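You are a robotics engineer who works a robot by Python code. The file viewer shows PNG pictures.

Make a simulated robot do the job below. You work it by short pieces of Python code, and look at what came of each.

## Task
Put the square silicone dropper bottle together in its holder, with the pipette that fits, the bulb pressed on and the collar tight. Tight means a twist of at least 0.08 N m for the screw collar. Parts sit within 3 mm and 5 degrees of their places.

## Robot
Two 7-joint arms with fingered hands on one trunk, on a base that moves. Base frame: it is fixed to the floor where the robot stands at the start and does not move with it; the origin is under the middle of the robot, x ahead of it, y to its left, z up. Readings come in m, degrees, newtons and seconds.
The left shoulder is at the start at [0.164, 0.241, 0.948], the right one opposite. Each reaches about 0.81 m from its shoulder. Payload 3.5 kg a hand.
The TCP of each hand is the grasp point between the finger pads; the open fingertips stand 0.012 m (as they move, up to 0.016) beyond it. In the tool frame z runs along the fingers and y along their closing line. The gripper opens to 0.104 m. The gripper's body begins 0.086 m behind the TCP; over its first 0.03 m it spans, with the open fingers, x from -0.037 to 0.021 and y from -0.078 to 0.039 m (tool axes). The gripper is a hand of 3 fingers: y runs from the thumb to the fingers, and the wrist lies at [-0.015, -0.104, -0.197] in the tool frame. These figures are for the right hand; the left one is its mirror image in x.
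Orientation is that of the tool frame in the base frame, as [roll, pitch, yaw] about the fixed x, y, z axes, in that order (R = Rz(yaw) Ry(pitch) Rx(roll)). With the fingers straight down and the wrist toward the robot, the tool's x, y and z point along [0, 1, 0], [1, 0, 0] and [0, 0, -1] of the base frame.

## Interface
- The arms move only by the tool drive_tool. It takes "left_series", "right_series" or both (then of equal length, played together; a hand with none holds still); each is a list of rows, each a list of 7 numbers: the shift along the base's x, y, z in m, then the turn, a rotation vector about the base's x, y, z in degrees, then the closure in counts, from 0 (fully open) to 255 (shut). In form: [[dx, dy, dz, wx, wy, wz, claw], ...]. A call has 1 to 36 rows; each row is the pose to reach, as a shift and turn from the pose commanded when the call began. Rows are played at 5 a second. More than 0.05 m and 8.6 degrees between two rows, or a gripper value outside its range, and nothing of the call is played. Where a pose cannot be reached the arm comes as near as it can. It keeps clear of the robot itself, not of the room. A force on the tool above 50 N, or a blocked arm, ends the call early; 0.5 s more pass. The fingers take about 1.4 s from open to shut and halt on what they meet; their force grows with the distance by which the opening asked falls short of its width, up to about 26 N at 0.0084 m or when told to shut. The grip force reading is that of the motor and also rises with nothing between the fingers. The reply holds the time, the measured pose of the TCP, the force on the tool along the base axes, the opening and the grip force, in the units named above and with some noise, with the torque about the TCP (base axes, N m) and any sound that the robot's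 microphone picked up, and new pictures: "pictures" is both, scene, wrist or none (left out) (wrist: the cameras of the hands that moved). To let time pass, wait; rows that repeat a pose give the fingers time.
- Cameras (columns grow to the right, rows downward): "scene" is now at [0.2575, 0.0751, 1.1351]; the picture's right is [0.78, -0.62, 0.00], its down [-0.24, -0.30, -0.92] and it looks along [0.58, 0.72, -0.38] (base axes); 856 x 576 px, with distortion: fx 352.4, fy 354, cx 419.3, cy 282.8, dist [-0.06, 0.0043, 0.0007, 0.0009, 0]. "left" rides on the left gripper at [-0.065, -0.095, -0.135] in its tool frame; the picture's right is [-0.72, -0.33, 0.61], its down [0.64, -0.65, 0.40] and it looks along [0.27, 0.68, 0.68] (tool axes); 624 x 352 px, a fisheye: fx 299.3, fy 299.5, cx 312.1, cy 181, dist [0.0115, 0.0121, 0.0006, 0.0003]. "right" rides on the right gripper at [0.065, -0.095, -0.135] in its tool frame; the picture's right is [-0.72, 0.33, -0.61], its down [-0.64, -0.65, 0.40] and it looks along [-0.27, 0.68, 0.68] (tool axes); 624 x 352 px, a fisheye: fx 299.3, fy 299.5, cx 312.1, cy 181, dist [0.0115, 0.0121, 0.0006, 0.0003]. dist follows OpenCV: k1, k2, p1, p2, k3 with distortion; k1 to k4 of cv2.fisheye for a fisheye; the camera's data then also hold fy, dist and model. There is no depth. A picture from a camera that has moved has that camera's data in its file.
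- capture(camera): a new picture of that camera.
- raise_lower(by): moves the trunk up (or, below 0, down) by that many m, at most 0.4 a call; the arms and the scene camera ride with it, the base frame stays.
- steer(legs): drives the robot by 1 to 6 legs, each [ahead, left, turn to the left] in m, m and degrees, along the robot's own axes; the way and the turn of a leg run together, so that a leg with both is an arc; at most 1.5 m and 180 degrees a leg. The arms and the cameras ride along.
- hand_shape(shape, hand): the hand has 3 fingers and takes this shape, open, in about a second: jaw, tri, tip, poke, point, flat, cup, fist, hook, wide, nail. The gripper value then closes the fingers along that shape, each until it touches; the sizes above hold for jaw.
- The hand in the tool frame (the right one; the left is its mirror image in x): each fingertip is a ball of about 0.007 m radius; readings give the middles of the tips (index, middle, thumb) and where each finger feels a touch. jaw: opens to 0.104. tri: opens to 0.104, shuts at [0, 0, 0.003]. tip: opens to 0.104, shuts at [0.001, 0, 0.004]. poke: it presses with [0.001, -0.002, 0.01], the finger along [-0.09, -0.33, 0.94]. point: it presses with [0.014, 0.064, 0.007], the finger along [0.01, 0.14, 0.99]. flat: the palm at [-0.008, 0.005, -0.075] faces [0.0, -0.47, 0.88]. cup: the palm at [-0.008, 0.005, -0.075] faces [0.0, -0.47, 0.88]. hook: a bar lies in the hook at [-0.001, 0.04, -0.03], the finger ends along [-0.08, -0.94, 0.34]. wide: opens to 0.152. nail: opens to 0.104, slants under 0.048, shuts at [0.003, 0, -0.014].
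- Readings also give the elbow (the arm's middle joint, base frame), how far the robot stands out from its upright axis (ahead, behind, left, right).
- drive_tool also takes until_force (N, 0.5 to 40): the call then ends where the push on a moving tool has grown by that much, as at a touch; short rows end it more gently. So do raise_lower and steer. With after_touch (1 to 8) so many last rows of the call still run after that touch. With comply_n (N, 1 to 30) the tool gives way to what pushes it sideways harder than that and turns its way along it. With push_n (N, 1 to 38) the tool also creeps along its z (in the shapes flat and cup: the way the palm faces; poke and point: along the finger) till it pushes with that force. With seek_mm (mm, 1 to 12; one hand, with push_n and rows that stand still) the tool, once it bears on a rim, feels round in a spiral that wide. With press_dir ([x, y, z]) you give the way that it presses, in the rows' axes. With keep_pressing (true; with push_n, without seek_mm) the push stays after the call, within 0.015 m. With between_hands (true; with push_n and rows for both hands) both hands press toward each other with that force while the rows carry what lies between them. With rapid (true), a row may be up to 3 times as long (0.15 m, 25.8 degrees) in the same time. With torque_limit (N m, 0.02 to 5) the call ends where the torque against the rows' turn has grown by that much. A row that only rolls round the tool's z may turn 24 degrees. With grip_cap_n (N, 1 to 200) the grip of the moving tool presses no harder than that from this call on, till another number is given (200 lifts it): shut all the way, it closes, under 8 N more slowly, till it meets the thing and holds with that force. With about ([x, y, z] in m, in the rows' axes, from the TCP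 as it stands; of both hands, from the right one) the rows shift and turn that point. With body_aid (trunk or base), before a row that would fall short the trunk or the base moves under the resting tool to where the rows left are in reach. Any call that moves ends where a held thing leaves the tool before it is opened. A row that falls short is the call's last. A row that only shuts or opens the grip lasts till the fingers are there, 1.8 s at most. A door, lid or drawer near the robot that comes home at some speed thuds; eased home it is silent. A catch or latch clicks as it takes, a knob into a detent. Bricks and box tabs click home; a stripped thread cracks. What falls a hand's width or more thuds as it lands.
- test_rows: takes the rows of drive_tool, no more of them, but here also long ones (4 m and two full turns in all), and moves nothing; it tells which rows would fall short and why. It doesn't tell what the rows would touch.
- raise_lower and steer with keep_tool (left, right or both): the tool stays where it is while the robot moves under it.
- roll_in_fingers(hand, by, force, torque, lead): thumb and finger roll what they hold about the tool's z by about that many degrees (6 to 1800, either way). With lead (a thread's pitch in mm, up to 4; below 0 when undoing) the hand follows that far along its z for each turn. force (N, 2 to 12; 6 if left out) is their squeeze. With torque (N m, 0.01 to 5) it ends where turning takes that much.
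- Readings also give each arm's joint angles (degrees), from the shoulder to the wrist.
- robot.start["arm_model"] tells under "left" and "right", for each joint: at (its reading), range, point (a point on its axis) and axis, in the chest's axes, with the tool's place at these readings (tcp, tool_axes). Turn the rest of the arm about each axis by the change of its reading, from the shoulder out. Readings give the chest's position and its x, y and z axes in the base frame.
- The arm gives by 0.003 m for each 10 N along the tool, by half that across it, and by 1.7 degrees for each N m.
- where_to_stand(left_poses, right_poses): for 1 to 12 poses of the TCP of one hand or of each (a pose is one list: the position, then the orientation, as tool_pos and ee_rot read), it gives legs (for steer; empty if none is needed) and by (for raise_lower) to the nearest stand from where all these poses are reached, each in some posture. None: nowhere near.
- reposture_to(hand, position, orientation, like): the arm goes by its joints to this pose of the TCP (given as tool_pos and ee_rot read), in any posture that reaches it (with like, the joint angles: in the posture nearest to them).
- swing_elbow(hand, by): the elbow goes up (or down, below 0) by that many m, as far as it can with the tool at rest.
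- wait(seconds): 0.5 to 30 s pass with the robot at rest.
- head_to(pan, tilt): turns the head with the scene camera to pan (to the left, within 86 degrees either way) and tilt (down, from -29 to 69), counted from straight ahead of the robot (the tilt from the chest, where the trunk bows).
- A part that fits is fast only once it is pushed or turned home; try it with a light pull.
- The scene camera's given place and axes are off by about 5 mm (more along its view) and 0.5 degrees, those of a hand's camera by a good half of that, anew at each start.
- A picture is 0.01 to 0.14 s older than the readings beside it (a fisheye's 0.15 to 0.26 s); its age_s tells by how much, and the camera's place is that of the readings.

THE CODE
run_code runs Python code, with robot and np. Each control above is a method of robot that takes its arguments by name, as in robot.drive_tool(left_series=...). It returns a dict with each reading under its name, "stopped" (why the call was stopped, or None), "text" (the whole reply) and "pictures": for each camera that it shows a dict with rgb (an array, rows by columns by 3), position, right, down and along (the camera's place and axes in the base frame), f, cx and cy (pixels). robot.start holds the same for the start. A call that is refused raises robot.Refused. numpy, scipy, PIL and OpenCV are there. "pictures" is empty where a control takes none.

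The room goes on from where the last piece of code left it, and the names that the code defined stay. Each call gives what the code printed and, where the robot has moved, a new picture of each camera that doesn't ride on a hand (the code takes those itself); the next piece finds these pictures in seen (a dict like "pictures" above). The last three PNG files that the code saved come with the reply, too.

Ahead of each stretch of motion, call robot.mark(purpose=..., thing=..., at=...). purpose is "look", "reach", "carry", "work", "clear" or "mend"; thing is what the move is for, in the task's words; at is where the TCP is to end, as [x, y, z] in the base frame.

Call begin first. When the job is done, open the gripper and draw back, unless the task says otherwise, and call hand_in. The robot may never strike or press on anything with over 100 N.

Request:
begin()

```text
The code runs in /workdir/runs/start0.
clock: 0.0
left_tool_pos: [0.3934, 0.4085, 1.1285]
left_ee_rot: [-179.9, 0.0, 90.0]
left_force: [0.6, 0.1, 0.9]
left_ft_torque: [-0.02, -0.01, 0.0]
left_gripper_width: 0.1037
left_finger_force: 0.1
left_shape: jaw
left_fingertips: [[-0.0065, 0.0584, 0.0028], [0.0104, 0.0586, 0.0037], [0.0, -0.0585, 0.0029]]
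left_joint angles: [43.7, 118.9, 37.2, 93.8, 119.5, -103.8, 21.0]
left_elbow: [0.1322, 0.4974, 1.1068]
right_tool_pos: [0.4717, 0.0331, 1.0801]
right_ee_rot: [179.9, 0.0, 90.0]
right_force: [-0.7, 0.1, 0.4]
right_ft_torque: [0.0, -0.03, -0.02]
right_gripper_width: 0.1037
right_finger_force: 0.0
right_shape: jaw
right_fingertips: [[0.006, 0.0584, 0.0033], [-0.0107, 0.0594, 0.0044], [-0.0001, -0.0593, 0.0023]]
right_joint angles: [153.0, 2.9, -65.1, 85.5, -89.8, 115.1, -96.9]
right_elbow: [0.3926, -0.2318, 1.1481]
trunk travel left (down, up): [-0.05, 0.704]
robot x, y, heading: [-0.001, 0.0009, 0.3]
stands out: [0.548, 0.24, 0.568, 0.305]
chest position: [0.1456, -0.0009, 0.9564]
chest axes: [[0.9141, 0.0, -0.4054], [0.0, 1.0, 0.0], [0.4054, 0.0, 0.9141]]
head pan, tilt: [51.4, 22.4]
at 0 s; pictures: scene
```

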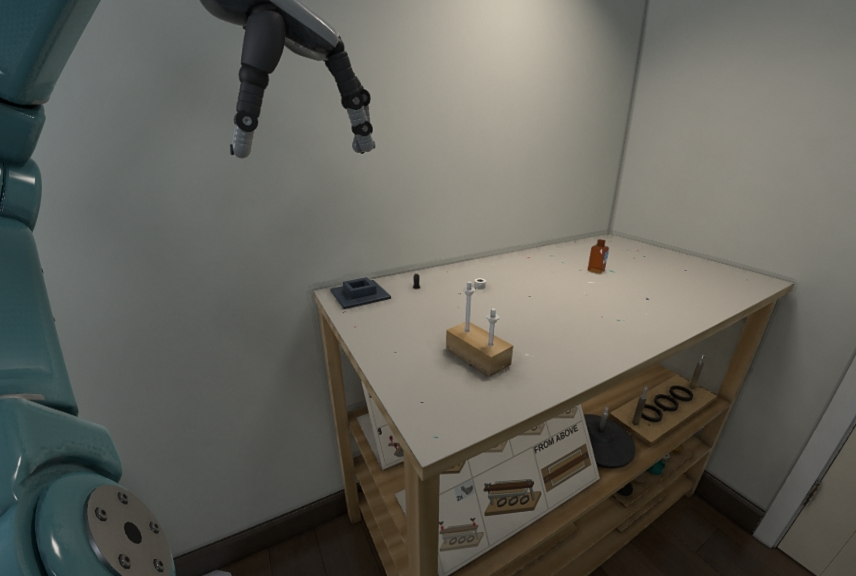

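```python
import numpy as np, cv2
from PIL import Image
s=robot.start
for k,v in s.items():
    if k not in('pictures','text'): print(k,v)
p=s['pictures']['scene']
print({k:v for k,v in p.items() if k!='rgb'})
Image.fromarray(p['rgb']).crop((300,210,660,400)).resize((1800,950),Image.LANCZOS).save('a.png')
print([m for m in dir(robot) if not m.startswith('_')])
```

```text
stopped None
clock 0.0
left_tool_pos [0.3934, 0.4085, 1.1285]
left_ee_rot [-179.9, 0.0, 90.0]
left_force [0.6, 0.1, 0.9]
left_ft_torque [-0.02, -0.01, 0.0]
left_gripper_width 0.1037
left_finger_force 0.1
left_shape jaw
left_fingertips [[-0.0065, 0.0584, 0.0028], [0.0104, 0.0586, 0.0037], [0.0, -0.0585, 0.0029]]
left_joint angles [43.7, 118.9, 37.2, 93.8, 119.5, -103.8, 21.0]
left_elbow [0.1322, 0.4974, 1.1068]
right_tool_pos [0.4717, 0.0331, 1.0801]
right_ee_rot [179.9, 0.0, 90.0]
right_force [-0.7, 0.1, 0.4]
right_ft_torque [0.0, -0.03, -0.02]
right_gripper_width 0.1037
right_finger_force 0.0
right_shape jaw
right_fingertips [[0.006, 0.0584, 0.0033], [-0.0107, 0.0594, 0.0044], [-0.0001, -0.0593, 0.0023]]
right_joint angles [153.0, 2.9, -65.1, 85.5, -89.8, 115.1, -96.9]
right_elbow [0.3926, -0.2318, 1.1481]
trunk travel left (down, up) [-0.05, 0.704]
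robot x, y, heading [-0.001, 0.0009, 0.3]
stands out [0.548, 0.24, 0.568, 0.305]
chest position [0.1456, -0.0009, 0.9564]
chest axes [[0.9141, 0.0, -0.4054], [0.0, 1.0, 0.0], [0.4054, 0.0, 0.9141]]
head pan, tilt [51.4, 22.4]
arm_model {'left': {'at': [43.71, 118.85, 37.2, 93.77, 119.49, -103.84, 21.05], 'range': [[-66.0, 170.0], [-23.0, 147.0], [-147.0, 147.0], [2.0, 144.0], [-164.0, 164.0], [-115.0, 115.0], [-172.0, 172.0]], 'point': [[0.02, 0.1735, 0.0], [0.02, 0.2405, 0.0], [-0.0102, 0.3198, 0.0316], [-0.0745, 0.4963, 0.132], [-0.0631, 0.4898, 0.2247], [-0.0193, 0.4238, 0.3966], [0.0288, 0.4237, 0.3699]], 'axis': [[0.0, -1.0, 0.0], [0.7228, 0.0, 0.691], [0.3334, -0.8759, -0.3488], [0.9191, 0.3843, -0.0865], [-0.2313, 0.3488, -0.9082], [-0.1748, -0.9332, -0.3139], [-0.8739, 0.0002, 0.4861]], 'slides': [False, False, False, False, False, False, False], 'tcp': [0.1561, 0.4086, 0.2586], 'tool_axes': [[0.0003, 1.0, 0.0], [0.9141, -0.0003, 0.4054], [0.4054, -0.0001, -0.9141]]}, 'right': {'at': [152.98, 2.88, -65.09, 85.54, -89.83, 115.1, -96.85], 'range': [[-66.0, 170.0], [-23.0, 147.0], [-147.0, 147.0], [2.0, 144.0], [-164.0, 164.0], [-115.0, 115.0], [-172.0, 172.0]], 'point': [[0.02, -0.1735, 0.0], [0.02, -0.2405, 0.0], [0.0611, -0.2451, 0.0805], [0.1467, -0.2297, 0.275], [0.1321, -0.153, 0.3267], [0.0719, 0.0172, 0.3836], [0.1199, 0.0172, 0.3569]], 'axis': [[0.0, -1.0, 0.0], [0.8908, 0.0, -0.4543], [0.4537, -0.0503, 0.8897], [-0.8176, -0.4207, 0.3932], [-0.3182, 0.8991, 0.3006], [-0.4825, 0.1193, -0.8677], [0.874, -0.0001, -0.4859]], 'slides': [False, False, False, False, False, False, False], 'tcp': [0.2473, 0.0323, 0.2457], 'tool_axes': [[0.0001, 1.0, 0.0], [0.9141, -0.0001, 0.4055], [0.4055, -0.0001, -0.9141]]}}
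{'position': array([0.2575, 0.0751, 1.1351]), 'right': array([ 0.782 , -0.6232,  0.    ]), 'down': array([-0.2379, -0.2986, -0.9243]), 'along': array([ 0.576 ,  0.7228, -0.3818]), 'f': 352.4, 'cx': 419.3, 'cy': 282.8, 'fy': 354.0, 'dist': array([-0.06  ,  0.0043,  0.0007,  0.0009,  0.    ]), 'model': 'radial', 'age_s': 0.042}
['Refused', 'start']
at 0 s; pictures: a.png
```

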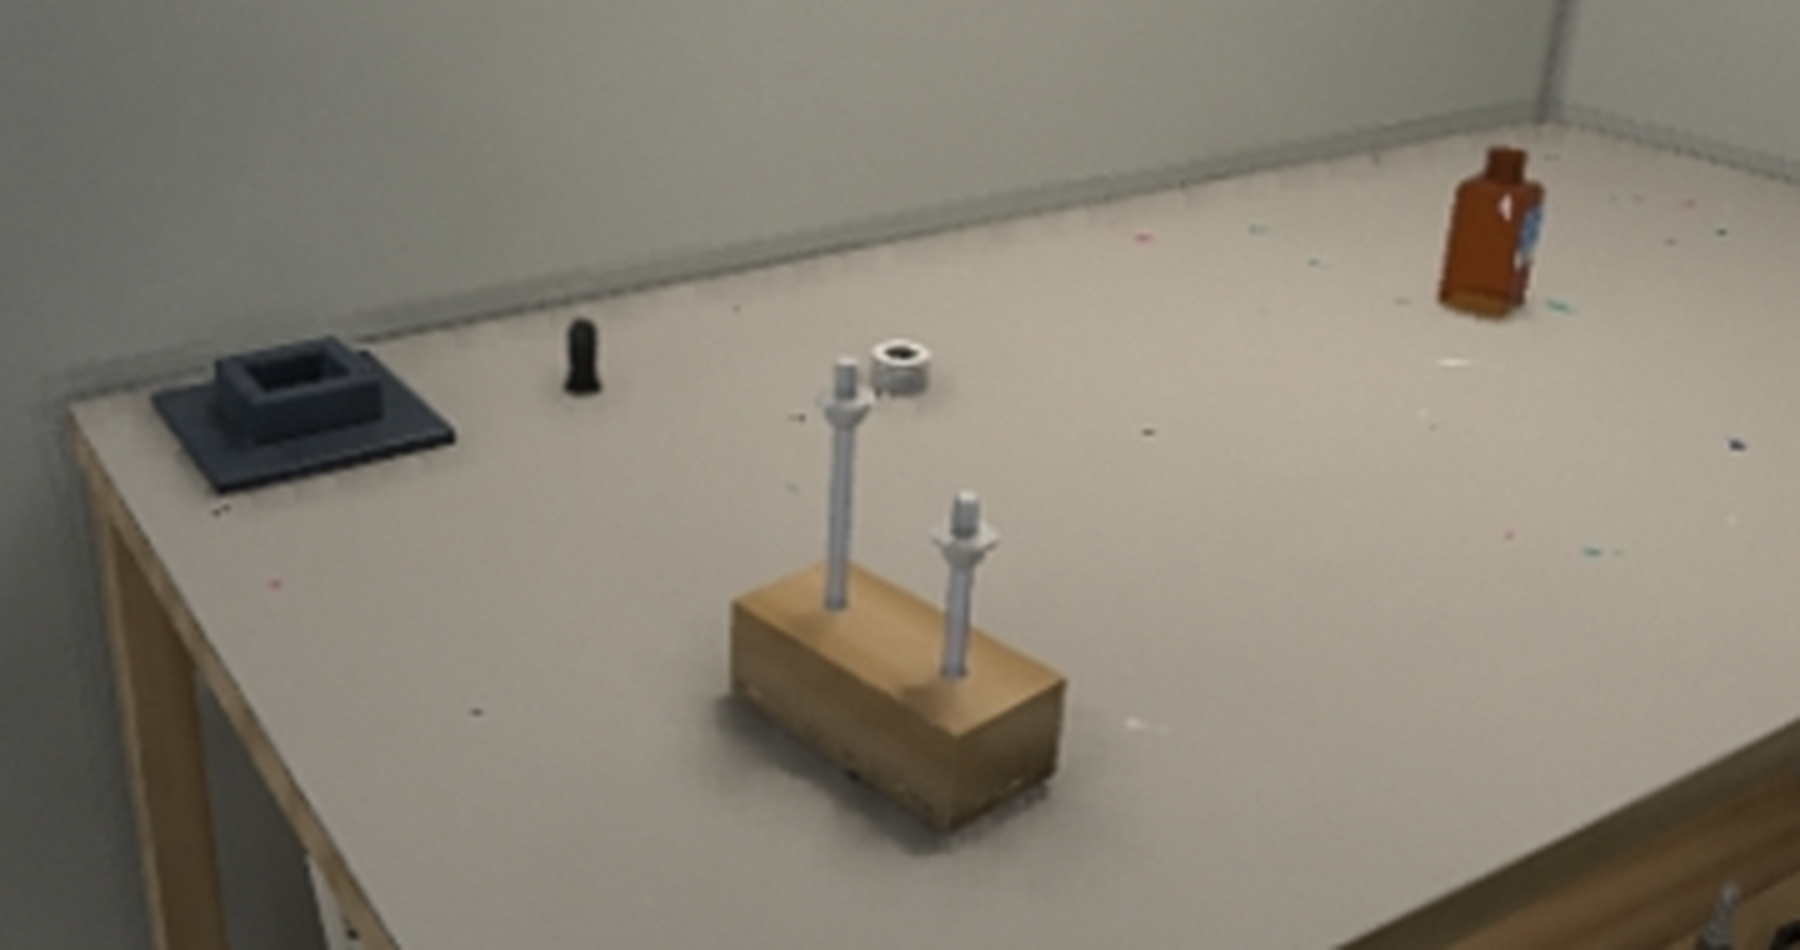

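```python
def cap(c):
    r=robot.capture(camera=c)
    return r['pictures'][c]
L0=cap('left'); R0=cap('right'); S0=cap('scene')
for n,p in (('L',L0),('R',R0),('S',S0)):
    print({k:v for k,v in p.items() if k!='rgb'})
Image.fromarray(L0['rgb']).resize((1248,704),Image.LANCZOS).save('l.png')
Image.fromarray(R0['rgb']).resize((1248,704),Image.LANCZOS).save('r.png')
Image.fromarray(S0['rgb']).resize((1712,1152),Image.LANCZOS).save('s.png')
```

```text
{'position': array([0.2984, 0.3441, 1.2627]), 'right': array([-0.3267, -0.7196, -0.6128]), 'down': array([-0.6527,  0.6407, -0.4044]), 'along': array([ 0.6835,  0.2678, -0.679 ]), 'f': 299.3, 'cx': 312.1, 'cy': 181.0, 'fy': 299.5, 'dist': array([0.0115, 0.0121, 0.0006, 0.0003]), 'model': 'fisheye', 'age_s': 0.194}
{'position': array([0.3777, 0.0959, 1.2146]), 'right': array([ 0.3262, -0.7196,  0.6129]), 'down': array([-0.6529, -0.6404, -0.4045]), 'along': array([ 0.6836, -0.2683, -0.6787]), 'f': 299.3, 'cx': 312.1, 'cy': 181.0, 'fy': 299.5, 'dist': array([0.0115, 0.0121, 0.0006, 0.0003]), 'model': 'fisheye', 'age_s': 0.221}
{'position': array([0.2575, 0.0751, 1.1351]), 'right': array([ 0.782 , -0.6232,  0.    ]), 'down': array([-0.2379, -0.2986, -0.9243]), 'along': array([ 0.576 ,  0.7228, -0.3818]), 'f': 352.4, 'cx': 419.3, 'cy': 282.8, 'fy': 354.0, 'dist': array([-0.06  ,  0.0043,  0.0007,  0.0009,  0.    ]), 'model': 'radial', 'age_s': 0.042}
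at 0 s; pictures: l.png, r.png, s.png
```

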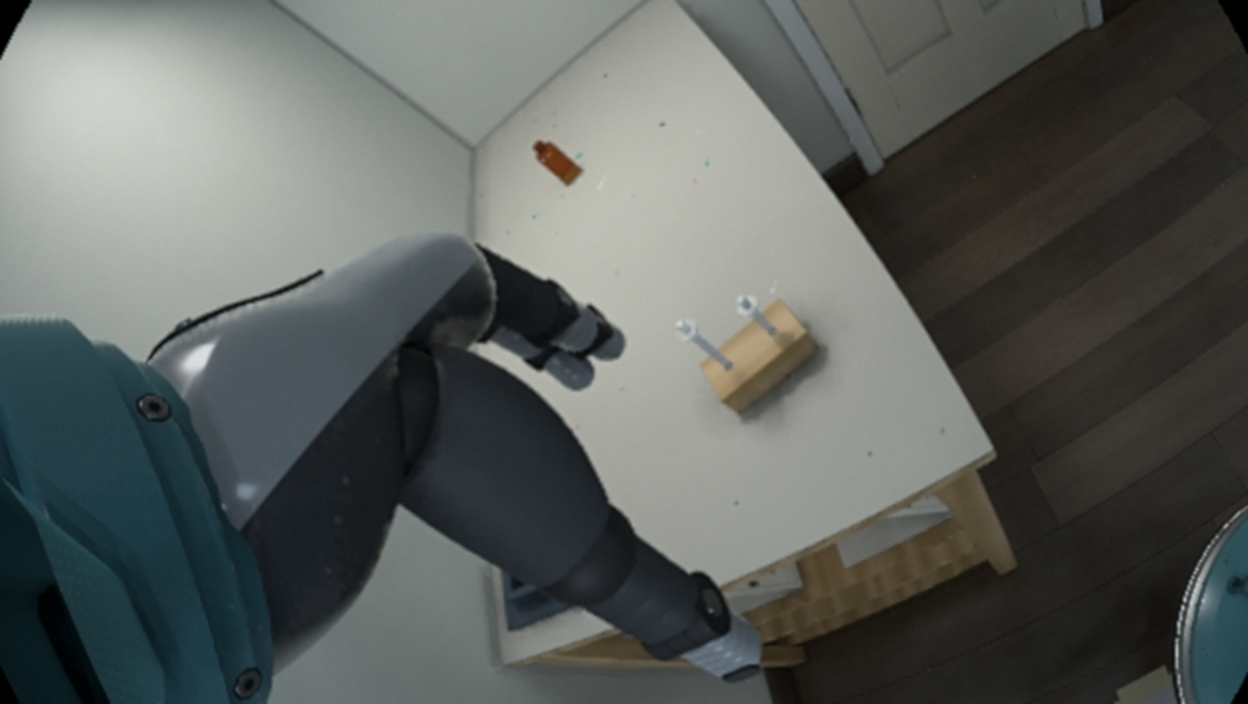

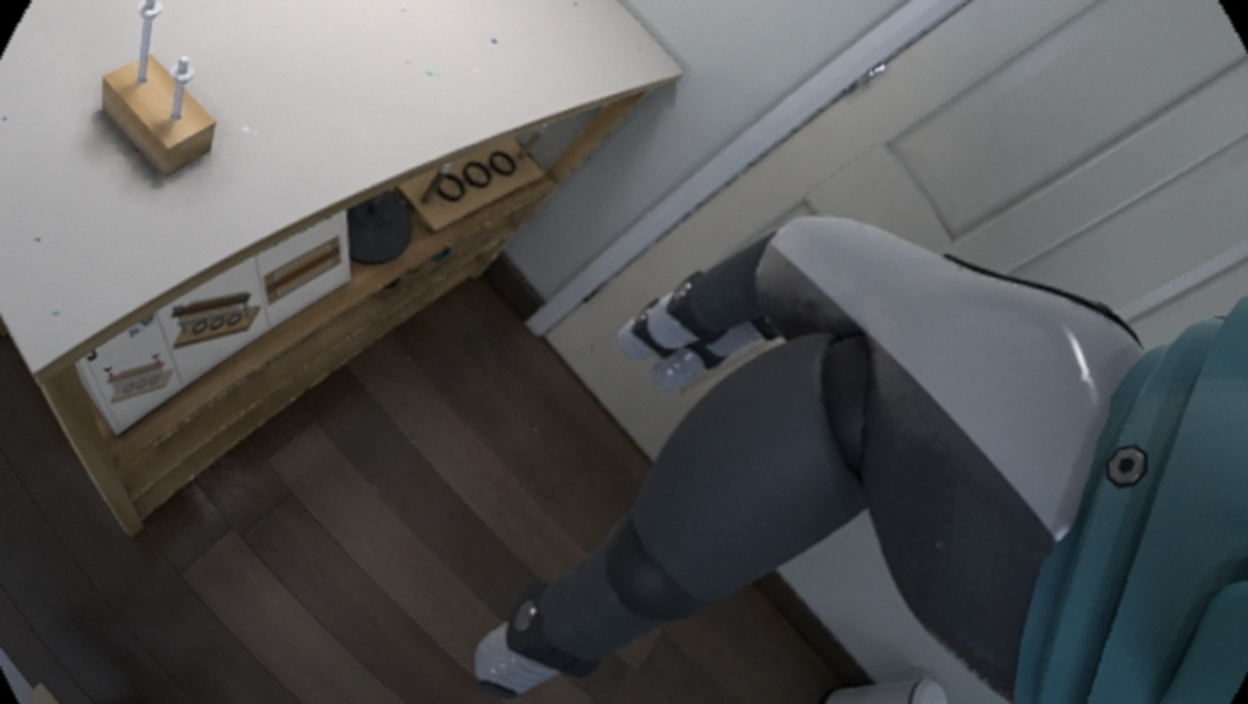

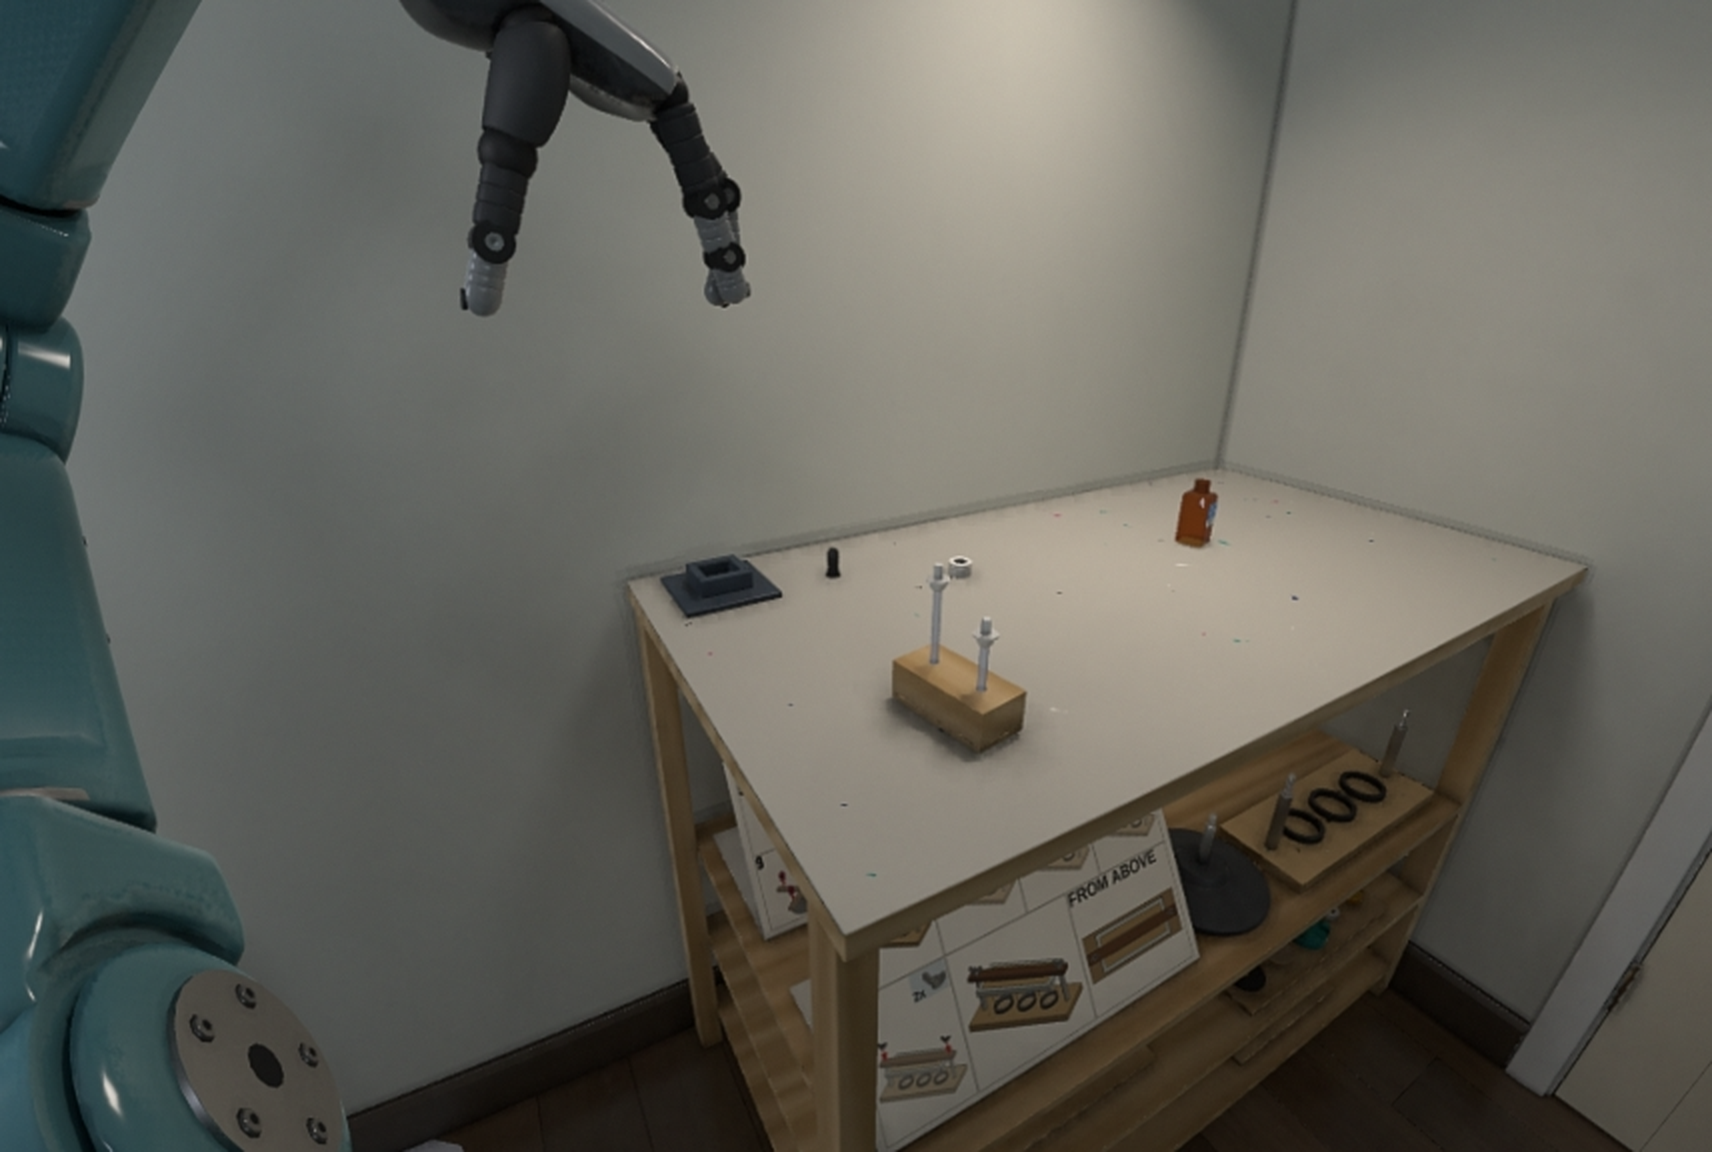

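```python
from scipy.spatial.transform import Rotation as Rot
from scipy.optimize import least_squares
np.set_printoptions(precision=4,suppress=True,linewidth=160)
def KK(p): return np.array([[p['f'],0,p['cx']],[0,p['fy'],p['cy']],[0,0,1.]])
def RC(p):
    M=np.stack([p['right'],p['down'],p['along']],1).astype(float)
    U,_,Vt=np.linalg.svd(M); return U@Vt
def ray(p,uv):
    a=np.array(uv,float).reshape(1,1,2)
    if p['model']=='fisheye': n=cv2.fisheye.undistortPoints(a,KK(p),np.array(p['dist'],float))[0,0]
    else: n=cv2.undistortPointsIter(a,KK(p),np.array(p['dist'],float),None,None,(3,50,1e-9))[0,0]
    d=RC(p)@np.array([n[0],n[1],1.]); return d/np.linalg.norm(d)
def proj(p,X):
    X=np.array(X,float); one=X.ndim==1; X=X.reshape(-1,3)
    c=(X-p['position'])@RC(p)
    if p['model']=='fisheye':
        r=np.hypot(c[:,0],c[:,1])+1e-12; th=np.arctan2(r,c[:,2]); k=p['dist']
        td=th*(1+k[0]*th**2+k[1]*th**4+k[2]*th**6+k[3]*th**8)
        uv=np.stack([p['f']*td*c[:,0]/r+p['cx'],p['fy']*td*c[:,1]/r+p['cy']],1)
    else:
        uv=cv2.projectPoints(c.reshape(-1,1,3),np.zeros(3),np.zeros(3),KK(p),np.array(p['dist'],float))[0][:,0]
    return uv[0] if one else uv
def onz(p,uv,z):
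    d=ray(p,uv); return p['position']+d*(z-p['position'][2])/d[2]
def tri(*obs):
    A=np.zeros((3,3));b=np.zeros(3)
    for p,uv in obs:
        d=ray(p,uv);M=np.eye(3)-np.outer(d,d);A+=M;b+=M@p['position']
    X=np.linalg.solve(A,b)
    return X,[np.round(proj(p,X)-np.array(uv),1).tolist() for p,uv in obs]
def zoom(p,box,k,fn,marks=None,grid=10,gain=1.0):
    from PIL import ImageDraw
    x0,y0,x1,y1=[int(v) for v in box]
    im=Image.fromarray(np.clip(p['rgb']*gain,0,255).astype('uint8')).crop((x0,y0,x1,y1)).resize(((x1-x0)*k,(y1-y0)*k),Image.BICUBIC)
    d=ImageDraw.Draw(im)
    if grid:
        for x in range(-(-x0//grid)*grid,x1,grid):
            X=(x-x0+.5)*k; d.line([(X,0),(X,8)],fill='yellow'); d.text((X+2,8),str(x),fill='yellow')
        for y in range(-(-y0//grid)*grid,y1,grid):
            Y=(y-y0+.5)*k; d.line([(0,Y),(8,Y)],fill='yellow'); d.text((10,Y-5),str(y),fill='yellow')
    if marks is not None:
        for u,v in np.array(marks).reshape(-1,2):
            X=(u-x0+.5)*k;Y=(v-y0+.5)*k; d.ellipse([X-1.5,Y-1.5,X+1.5,Y+1.5],fill='lime')
    if fn: im.save(fn)
    return im
h=lambda u,v:((u+.5)/2-.5,(v+.5)/2-.5)
print('near corner',tri((S0,h(846,935)),(L0,h(995,453)),(R0,h(34,374))))
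print('far-left corner',tri((S0,h(627,581)),(L0,h(504,664))))
print('far right corner',tri((S0,h(1587,569)),(R0,h(682,74))))
print('wall corner',tri((S0,h(1220,470)),(L0,h(474,150))))
print('green spot',tri((S0,h(872,875)),(L0,h(942,431)),(R0,h(55,313))))
print('black spot',tri((S0,h(844,804.5)),(L0,h(870,454)),(R0,h(37.5,239))))
print('black spot2',tri((S0,h(790,705)),(L0,h(736,503)),(R0,h(5,118))))
print('blue spot',tri((S0,h(1295,598)),(L0,h(662,124)),(R0,h(493,41))))
print('green spot2',tri((S0,h(1238,640)),(L0,h(707,163)),(R0,h(430,73))))
print('short top',tri((S0,h(986,620)),(L0,h(743,301)),(R0,h(184,60))))
print('long top',tri((S0,h(938,565)),(L0,h(682,325))))
print('bottle top',tri((S0,h(1203,481)),(L0,h(538,146))))
```

```text
near corner (array([0.4302, 0.2914, 0.802 ]), [[-3.2, -0.4], [0.2, -0.7], [1.8, 0.0]])
far-left corner (array([0.5283, 0.8054, 0.8115]), [[0.5, -0.2], [0.1, 0.5]])
far right corner (array([1.3184, 0.0863, 0.8561]), [[-1.2, -0.2], [0.5, 0.4]])
wall corner (array([1.5987, 0.6213, 0.804 ]), [[-0.8, 0.8], [-0.3, -0.8]])
green spot (array([0.4693, 0.3131, 0.8048]), [[-2.0, -1.2], [0.7, 0.4], [2.1, -0.1]])
black spot (array([0.4941, 0.3699, 0.8059]), [[-1.5, -0.7], [0.3, 0.1], [1.4, 0.2]])
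black spot2 (array([0.5348, 0.4896, 0.8063]), [[-0.4, -0.6], [-0.0, 0.1], [0.5, 0.6]])
blue spot (array([1.0718, 0.3011, 0.8106]), [[-2.2, 1.8], [0.4, -1.0], [1.0, -1.1]])
green spot2 (array([0.9258, 0.2996, 0.8101]), [[-2.2, 1.6], [0.1, -1.2], [0.7, -0.8]])
short top (array([0.6278, 0.3701, 0.9005]), [[-1.4, 0.9], [-0.3, -1.2], [0.3, -0.1]])
long top (array([0.625 , 0.4176, 0.9295]), [[-1.0, 0.8], [-0.4, -1.2]])
bottle top (array([1.1451, 0.4567, 0.8953]), [[-1.7, 1.6], [-0.5, -1.7]])
at 0 s; pictures: none, as the robot has not moved
```

```python
ZT=0.805
for n,uv in dict(c_near=h(846,935),c_fl=h(627,581),c_fr=h(1587,569),c_wall=h(1220,470),
  hold1=h(660,578),hold2=h(687,615),hold3=h(781,594),bulb=h(833,576),collar=h(960,574),bottle=h(1193,543),
  blk1=h(893,700),blk2=h(979,752),blk3=h(1023,730)).items():
    print(n,onz(S0,uv,ZT))
zoom(S0,(320,260,500,330),10,'a.png',gain=1.4)
zoom(S0,(570,230,630,285),16,'b.png',gain=1.3)
zoom(S0,(430,270,530,385),9,'c.png',gain=1.3)
```

```text
c_near [0.431  0.2869 0.805 ]
c_fl [0.5324 0.8197 0.805 ]
c_fr [1.5139 0.086  0.805 ]
c_wall [1.609  0.6231 0.805 ]
hold1 [0.5668 0.8036 0.805 ]
hold2 [0.5464 0.6949 0.805 ]
hold3 [0.6538 0.6769 0.805 ]
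bulb [0.7308 0.6806 0.805 ]
collar [0.8533 0.5907 0.805 ]
bottle [1.1812 0.4657 0.805 ]
blk1 [0.6077 0.4417 0.805 ]
blk2 [0.6105 0.3492 0.805 ]
blk3 [0.6588 0.3458 0.805 ]
at 0 s; pictures: a.png, b.png, c.png
```

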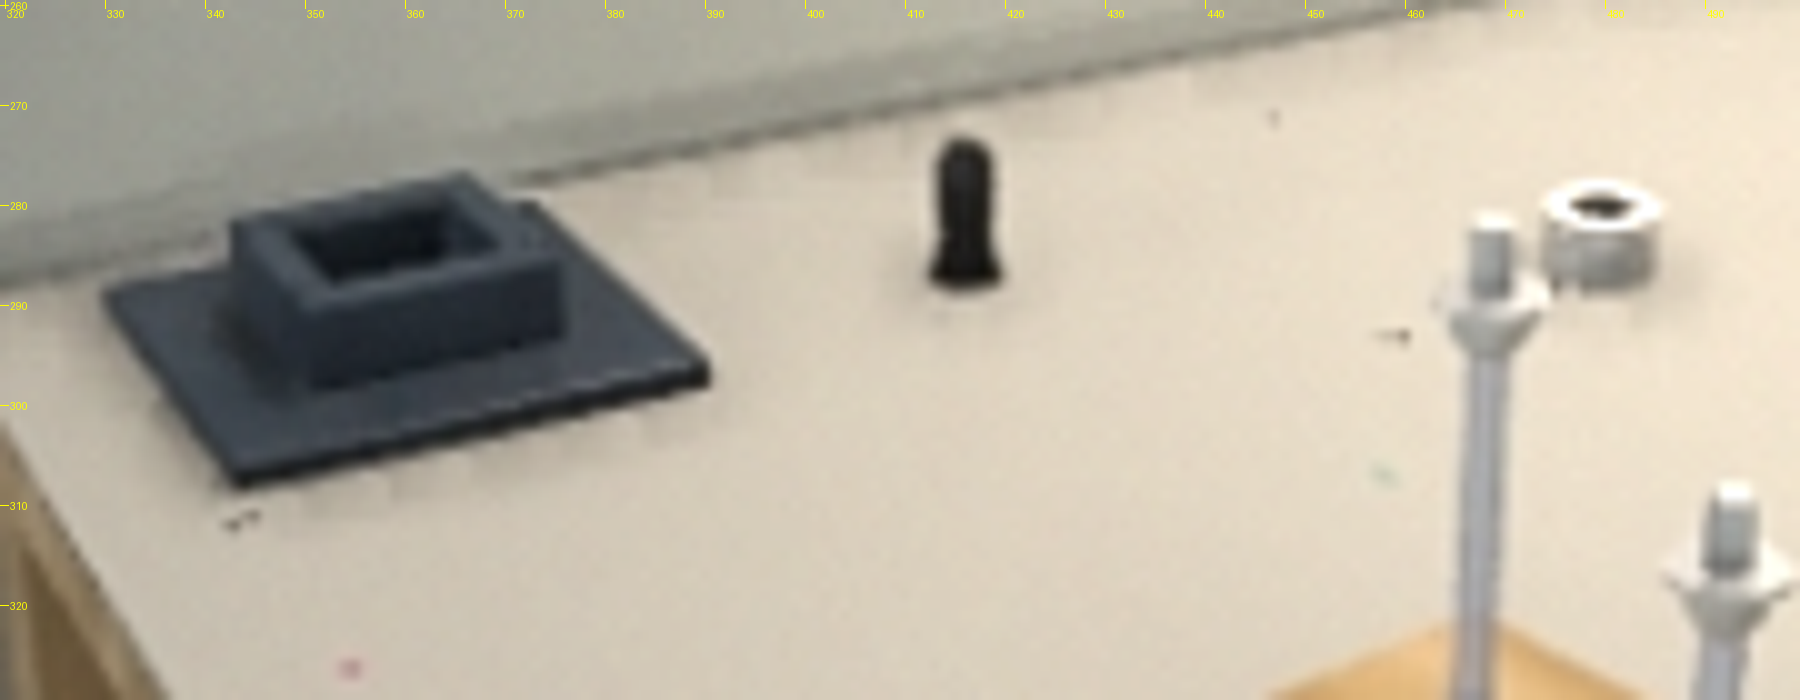

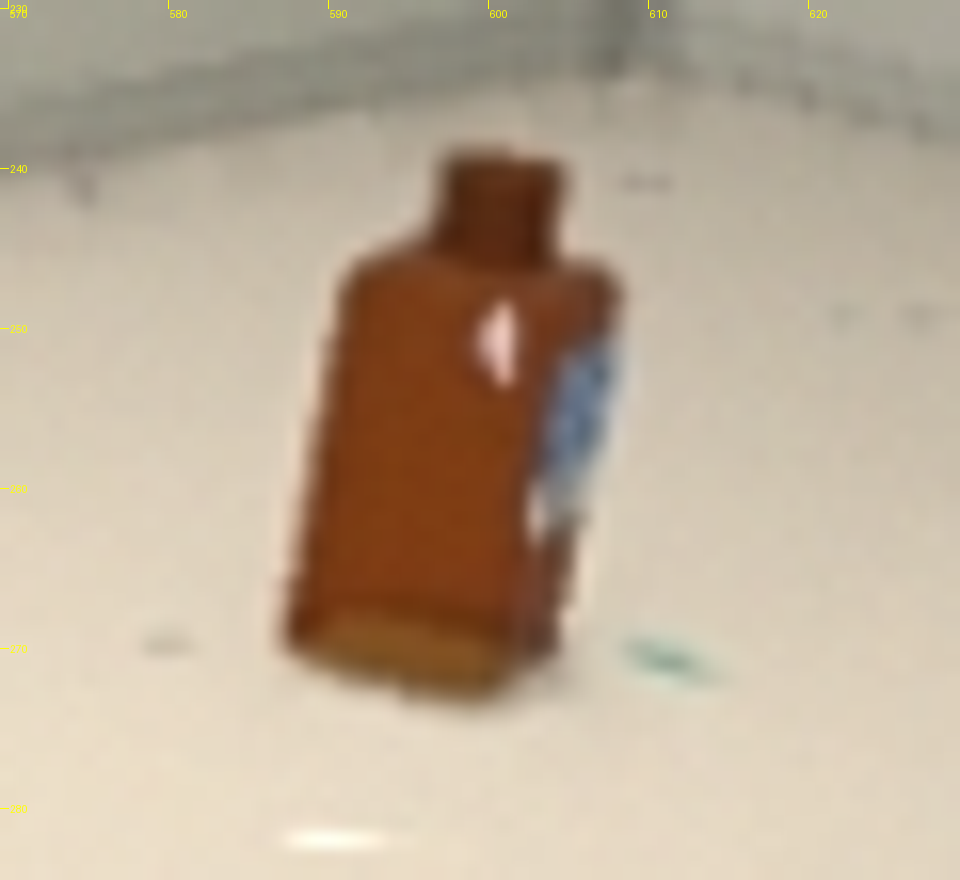

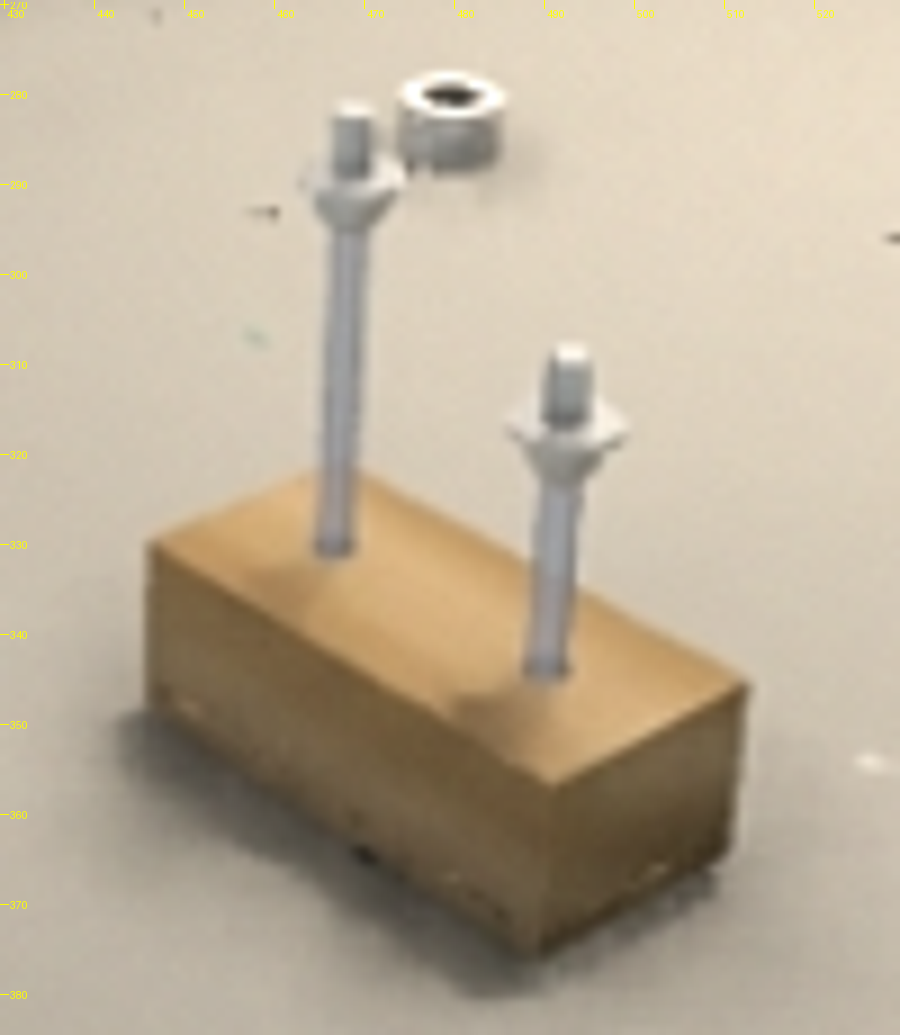

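```python
O=np.array([0.431,0.287]); a=np.arctan2(0.086-0.287,1.514-0.431); U=np.array([np.cos(a),np.sin(a)]); V=np.array([-U[1],U[0]])
uv=lambda P:np.array([(P[:2]-O)@U,(P[:2]-O)@V])
xy=lambda u,v:O+u*U+v*V
print(np.degrees(a))
for n,px in dict(bb1=h(560,1076),bb2=h(688,1030),bb3=h(460,1115),bbR=h(1420,990),bbR2=h(1505,1080),leg=h(712,1046),leg2=h(1380,993)).items(): print(n,uv(onz(S0,px,0)))
pts=dict(hold=onz(S0,(359,283.5),0.83),bulb=onz(S0,(416,287),ZT),collar=onz(S0,(479.3,286.5),ZT),bottle=onz(S0,(595.6,269.5),ZT),pip=np.array([0.6278,0.3701,0.9]))
for n,P in pts.items(): print(n,P,uv(P))
def pose(P,z,hd): return [float(P[0]),float(P[1]),z,180,0,90+hd]
for hd in (79.5,60,45):
  for hand in ('left','right'):
    for names in (['hold','bulb','collar','pip'],['hold','bulb','collar','pip','bottle']):
        ps=[pose(pts[n],0.82 if n in('bulb','collar') else 0.9,hd) for n in names]+[pose(pts['hold'],1.02,hd)]
        try:
            r=robot.where_to_stand(**{hand+'_poses':ps}); print(hd,hand,len(names),r['text'])
        except Exception as e: print(hd,hand,e)
```

```text
-10.51420892128094
bb1 [-0.2011  0.5591]
bb2 [0.0017 0.5423]
bb3 [-0.3472  0.5643]
bbR [ 1.1478 -0.0198]
bbR2 [ 1.0933 -0.1757]
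leg [0.0281 0.4985]
leg2 [1.0794 0.0153]
hold [0.6086 0.7345 0.83  ] [0.093  0.4724]
bulb [0.7331 0.6845 0.805 ] [0.2245 0.446 ]
collar [0.8536 0.5924 0.805 ] [0.3598 0.3774]
bottle [1.1933 0.4735 0.805 ] [0.7154 0.3225]
pip [0.6278 0.3701 0.9   ] [0.1783 0.1176]
79.5 left 4 legs: [[0.225, 0.075, 0.0]]
by: 0.0
79.5 left 5 legs: [[0.675, 0.0, 0.0], [0.0, 0.0, -15.0]]
by: 0.3
79.5 right 4 legs: [[0.15, 0.45, 0.0], [0.0, 0.0, 30.0]]
by: 0.0
79.5 right 5 legs: None
by: None
60 left 4 legs: [[0.15, 0.15, 0.0], [0.0, 0.0, -15.0]]
by: 0.0
60 left 5 legs: [[0.675, 0.0, 0.0]]
by: 0.1
60 right 4 legs: [[0.15, 0.45, 0.0], [0.0, 0.0, 30.0]]
by: 0.0
60 right 5 legs: None
by: None
45 left 4 legs: [[0.15, 0.225, 0.0]]
by: 0.0
45 left 5 legs: [[0.675, 0.0, 0.0]]
by: 0.3
45 right 4 legs: [[0.15, 0.525, 0.0], [0.0, 0.0, 15.0]]
by: 0.0
45 right 5 legs: None
by: None
at 0 s; pictures: scene
```

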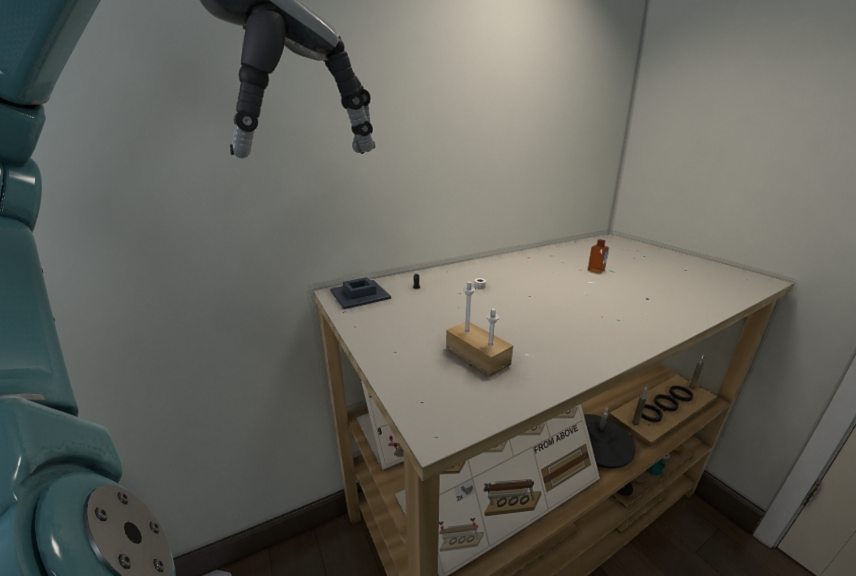

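```python
zoom(L0,(540,240,624,352),7,'a.png',gain=1.6)
zoom(R0,(0,290,60,352),10,'b.png',gain=1.8)
zoom(S0,(150,520,290,576),8,'c.png',gain=2.2)
print(tri((L0,h(1160,668)),(R0,h(40,684))))
for z in (0,0.1,0.2,0.3): print(z,onz(L0,h(1160,668),z),onz(R0,h(40,684),z),onz(S0,h(460,1146),z))
AM=robot.start['arm_model']
def fk(side,q):
    m=AM[side]; R=np.eye(3); t=np.zeros(3); P=[]
    for i in range(7):
        pt=np.array(m['point'][i]); ax=np.array(m['axis'][i]); ax=ax/np.linalg.norm(ax)
        P.append(R@pt+t)
        Ri=Rot.from_rotvec(ax*np.radians(q[i]-m['at'][i])).as_matrix()
        t=t+R@(pt-Ri@pt); R=R@Ri
    return R@np.array(m['tcp'])+t, R@np.array(m['tool_axes']).T, np.array(P)
def chest(r): return np.array(r['chest position']),np.array(r['chest axes']).T
c,C=chest(robot.start)
for sd in('left','right'):
    p,R,P=fk(sd,robot.start[sd+'_joint angles']); print(C@p+c,(C@R).round(2),P@C.T+c,sep='\n')
```

```text
(array([0.174 , 0.2377, 0.3318]), [[-3.7, -3.1], [-2.0, 5.0]])
0 [0.1112 0.1951 0.    ] [0.1164 0.2947 0.    ] [0.1816 0.8598 0.    ]
0.1 [0.126  0.2069 0.1   ] [0.1379 0.2784 0.1   ] [0.1883 0.7907 0.1   ]
0.2 [0.1409 0.2187 0.2   ] [0.1594 0.262  0.2   ] [0.1949 0.7216 0.2   ]
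0.3 [0.1557 0.2305 0.3   ] [0.1809 0.2456 0.3   ] [0.2016 0.6524 0.3   ]
[0.3932 0.4075 1.1296]
[[ 0.  1.  0.]
 [ 1. -0.  0.]
 [ 0.  0. -1.]]
[[0.1639 0.1726 0.9483]
 [0.1639 0.2396 0.9483]
 [0.1491 0.3189 0.9895]
 [0.131  0.4953 1.1075]
 [0.179  0.4887 1.1876]
 [0.2888 0.4225 1.3268]
 [0.3219 0.4224 1.2829]]
[0.4713 0.0312 1.0809]
[[ 0.  1. -0.]
 [ 1. -0. -0.]
 [-0. -0. -1.]]
[[ 0.1639 -0.1744  0.9483]
 [ 0.1639 -0.2414  0.9483]
 [ 0.2341 -0.246   1.0052]
 [ 0.3911 -0.2307  1.1484]
 [ 0.3988 -0.154   1.2016]
 [ 0.367   0.0162  1.2781]
 [ 0.4     0.0161  1.2342]]
at 0 s; pictures: a.png, b.png, c.png
```

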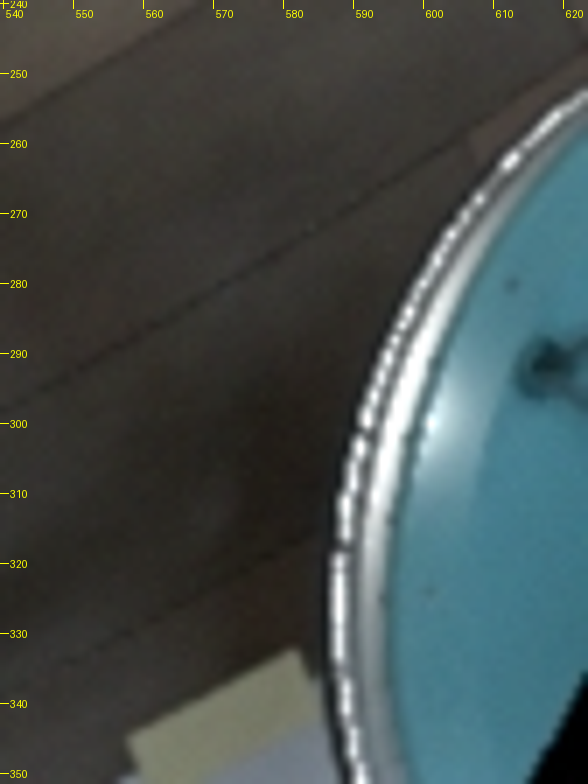

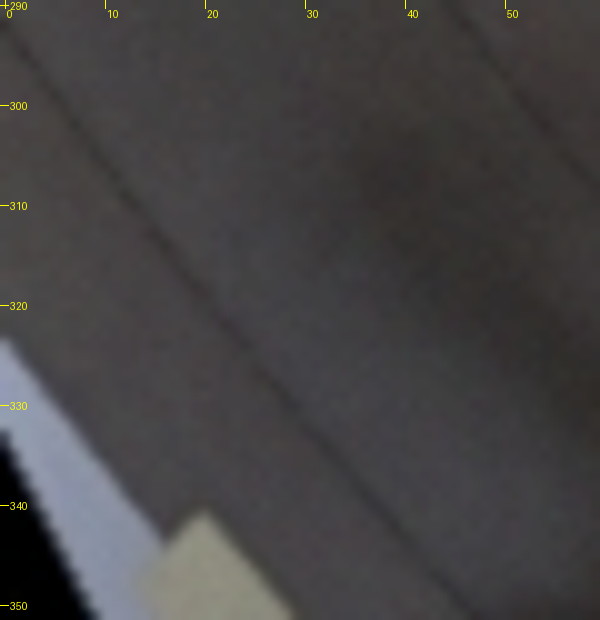

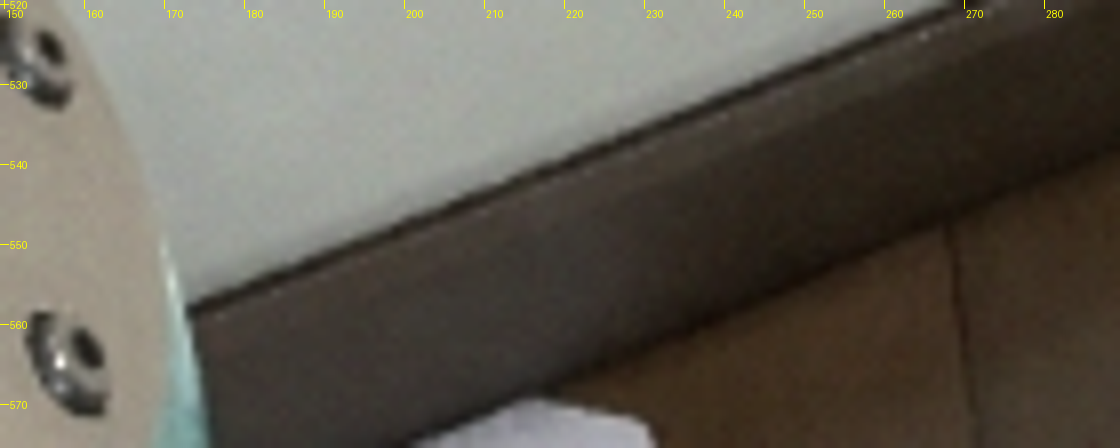

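```python
def Rtool(hd): return Rot.from_euler('xyz',[180,0,90+hd],degrees=True).as_matrix()
def ik(side,c,C,P,R,q0,w=0.0005):
    rg=np.array(AM[side]['range'],float); Pc=C.T@(np.array(P)-c); Rc=C.T@R
    q0=np.clip(np.array(q0,float),rg[:,0]+1e-3,rg[:,1]-1e-3)
    def f(q):
        p,Rr,_=fk(side,q); return np.r_[(p-Pc)*100,Rot.from_matrix(Rr@Rc.T).as_rotvec()*30,w*(q-q0)]
    s=least_squares(f,q0,bounds=(rg[:,0],rg[:,1]),max_nfev=60)
    p,Rr,J=fk(side,s.x)
    return s.x,np.linalg.norm(s.fun[:6]),J@C.T+c,np.min(np.minimum(s.x-rg[:,0],rg[:,1]-s.x))
c0,C0=chest(robot.start); A=np.degrees(a)
def stand(u,v,hd,cc=c0,CC=C0):
    Rz=Rot.from_euler('z',hd+A,degrees=True).as_matrix(); return np.r_[xy(u,v),0]+Rz@cc,Rz@CC
import time
for st in [(0.55,-0.29,50),(0.55,-0.29,65),(0.6,-0.29,60),(0.5,-0.29,70)]:
    c,C=stand(*st); q=robot.start['left_joint angles']; print('stand',st)
    for n,z,hd in [('bottle',0.96,104),('bottle',0.86,104),('hold',0.92,90),('hold',0.865,90),('pip',0.99,120),('pip',0.89,120),('hold',1.0,115),('hold',0.91,115),('bulb',0.825,110),('collar',0.815,100)]:
        q,e,J,m=ik('left',c,C,[*pts[n][:2],z],Rtool(hd+A),q)
        print('  ',n,z,hd,'err %.2f margin %.0f'%(e,m),q.round(0),'elbow',uv(J[3]).round(2),J[3][2].round(2))
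```

```text
stand (0.55, -0.29, 50)
   bottle 0.96 104 err 0.00 margin 0 [ -3. 147.  48. 105. 102. -91. 104.] elbow [0.45 0.19] 1.17
   bottle 0.86 104 err 0.00 margin 1 [-11. 146.  43. 116.  93. -83. 118.] elbow [0.46 0.22] 1.15
   hold 0.92 90 err 0.00 margin 32 [ 70. 106. -23.  34.  93. -79. -27.] elbow [0.23 0.15] 1.02
   hold 0.865 90 err 0.00 margin 37 [ 88. 110. -55.  45. 103. -69. -23.] elbow [0.21 0.13] 1.0
   pip 0.99 120 err 4.60 margin 0 [ 119.  147.  -32.  114.   90. -115.   29.] elbow [ 0.18 -0.09] 0.95
   pip 0.89 120 err 6.77 margin 0 [ 135.  147.  -48.  124.   79. -115.   28.] elbow [ 0.18 -0.07] 0.88
   hold 1.0 115 err 0.00 margin 30 [ 44. 110.   8.  32.  75. -84.   0.] elbow [0.25 0.16] 1.06
   hold 0.91 115 err 0.00 margin 36 [ 93. 108. -44.  55.  73. -79.  11.] elbow [0.21 0.13] 0.99
   bulb 0.825 110 err 0.00 margin 27 [ 98. 120. -70.  98.  74. -67.  43.] elbow [0.18 0.07] 0.99
   collar 0.815 100 err 0.00 margin 17 [ 99. 123. -68. 127.  70. -73.  61.] elbow [0.18 0.06] 0.99
stand (0.55, -0.29, 65)
   bottle 0.96 104 err 6.52 margin 0 [ -36.  147.   90.  103.   81. -104.  103.] elbow [0.37 0.23] 1.08
   bottle 0.86 104 err 5.27 margin 0 [ -49.  147.   90.  109.   71. -102.  109.] elbow [0.38 0.25] 1.03
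   hold 0.92 90 err 0.00 margin 29 [-37.  97.  99.  51.  75. -85. -11.] elbow [0.16 0.14] 0.98
   hold 0.865 90 err 0.00 margin 22 [-44.  91.  94.  59.  81. -76.  -8.] elbow [0.14 0.11] 0.96
   pip 0.99 120 err 2.11 margin 0 [ -66.   38.  147.  129.  102. -106.   43.] elbow [ 0.13 -0.16] 0.97
   pip 0.89 120 err 0.00 margin 1 [-55.  31. 130. 143.  94. -99.  44.] elbow [ 0.14 -0.19] 0.92
   hold 1.0 115 err 0.00 margin 19 [-34. 108. 111.  46.  48. -96.  10.] elbow [0.19 0.16] 1.02
   hold 0.91 115 err 0.00 margin 20 [-46.  95. 103.  64.  61. -86.  21.] elbow [0.15 0.13] 0.97
   bulb 0.825 110 err 0.00 margin 12 [-54.  87.  93.  99.  63. -80.  50.] elbow [0.13 0.1 ] 0.95
   collar 0.815 100 err 0.00 margin 11 [-55.  90.  92. 125.  63. -87.  68.] elbow [0.14 0.11] 0.95
stand (0.6, -0.29, 60)
   bottle 0.96 104 err 0.00 margin 0 [ -19.  147.   70.  102.   93. -100.  103.] elbow [0.45 0.21] 1.14
   bottle 0.86 104 err 0.00 margin 2 [-28. 145.  65. 113.  84. -93. 115.] elbow [0.45 0.23] 1.1
   hold 0.92 90 err 0.22 margin 9 [ -4. 109.  27.  11. 118. -77. -38.] elbow [0.27 0.18] 1.04
   hold 0.865 90 err 0.00 margin 31 [ 20.  95.  31.  33.  87. -75. -28.] elbow [0.23 0.15] 0.99
   pip 0.99 120 err 0.00 margin 0 [ 115.  147.  -34.  117.   97. -109.   29.] elbow [ 0.2  -0.15] 0.97
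   pip 0.89 120 err 0.19 margin 0 [ 142.  147.  -51.  130.   82. -115.   26.] elbow [ 0.21 -0.13] 0.85
   hold 1.0 115 err 0.36 margin 9 [161.  62. -32.  11.  -1. -85. -15.] elbow [0.29 0.18] 1.08
   hold 0.91 115 err 2.07 margin 0 [155.  66. -37.   2.   8. -75. -16.] elbow [0.29 0.18] 1.06
   bulb 0.825 110 err 11.21 margin 0 [135.  61. -60.   2.  49. -78. -12.] elbow [0.33 0.23] 1.02
   collar 0.815 100 err 20.45 margin 0 [132.  50. -88.   2.  81. -89. -11.] elbow [0.39 0.25] 1.02
stand (0.5, -0.29, 70)
   bottle 0.96 104 err 13.94 margin 0 [-37. 147.  90. 106.  80. -92. 103.] elbow [0.28 0.22] 1.08
   bottle 0.86 104 err 12.88 margin 0 [-50. 147.  90. 111.  69. -91. 108.] elbow [0.29 0.24] 1.02
   hold 0.92 90 err 0.00 margin 23 [-43. 102.  97.  65.  78. -82.   4.] elbow [0.09 0.12] 0.99
   hold 0.865 90 err 0.00 margin 17 [-49.  97.  93.  71.  81. -73.   7.] elbow [0.07 0.1 ] 0.97
   pip 0.99 120 err 4.64 margin 0 [ -59.   58.  147.  139.  103. -115.   61.] elbow [ 0.03 -0.1 ] 0.95
   pip 0.89 120 err 3.37 margin 0 [ -52.   57.  134.  144.   99. -115.   63.] elbow [ 0.03 -0.1 ] 0.93
   hold 1.0 115 err 0.00 margin 16 [-41. 113. 111.  58.  54. -99.  24.] elbow [0.12 0.16] 1.02
   hold 0.91 115 err 0.00 margin 13 [-53. 102. 106.  73.  61. -89.  34.] elbow [0.09 0.13] 0.98
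   bulb 0.825 110 err 0.00 margin 3 [-63. 100. 100. 101.  61. -85.  60.] elbow [0.09 0.12] 0.96
   collar 0.815 100 err 0.00 margin 3 [-63. 109. 100. 122.  61. -93.  77.] elbow [0.11 0.16] 0.96
at 0 s; pictures: none, as the robot has not moved
```

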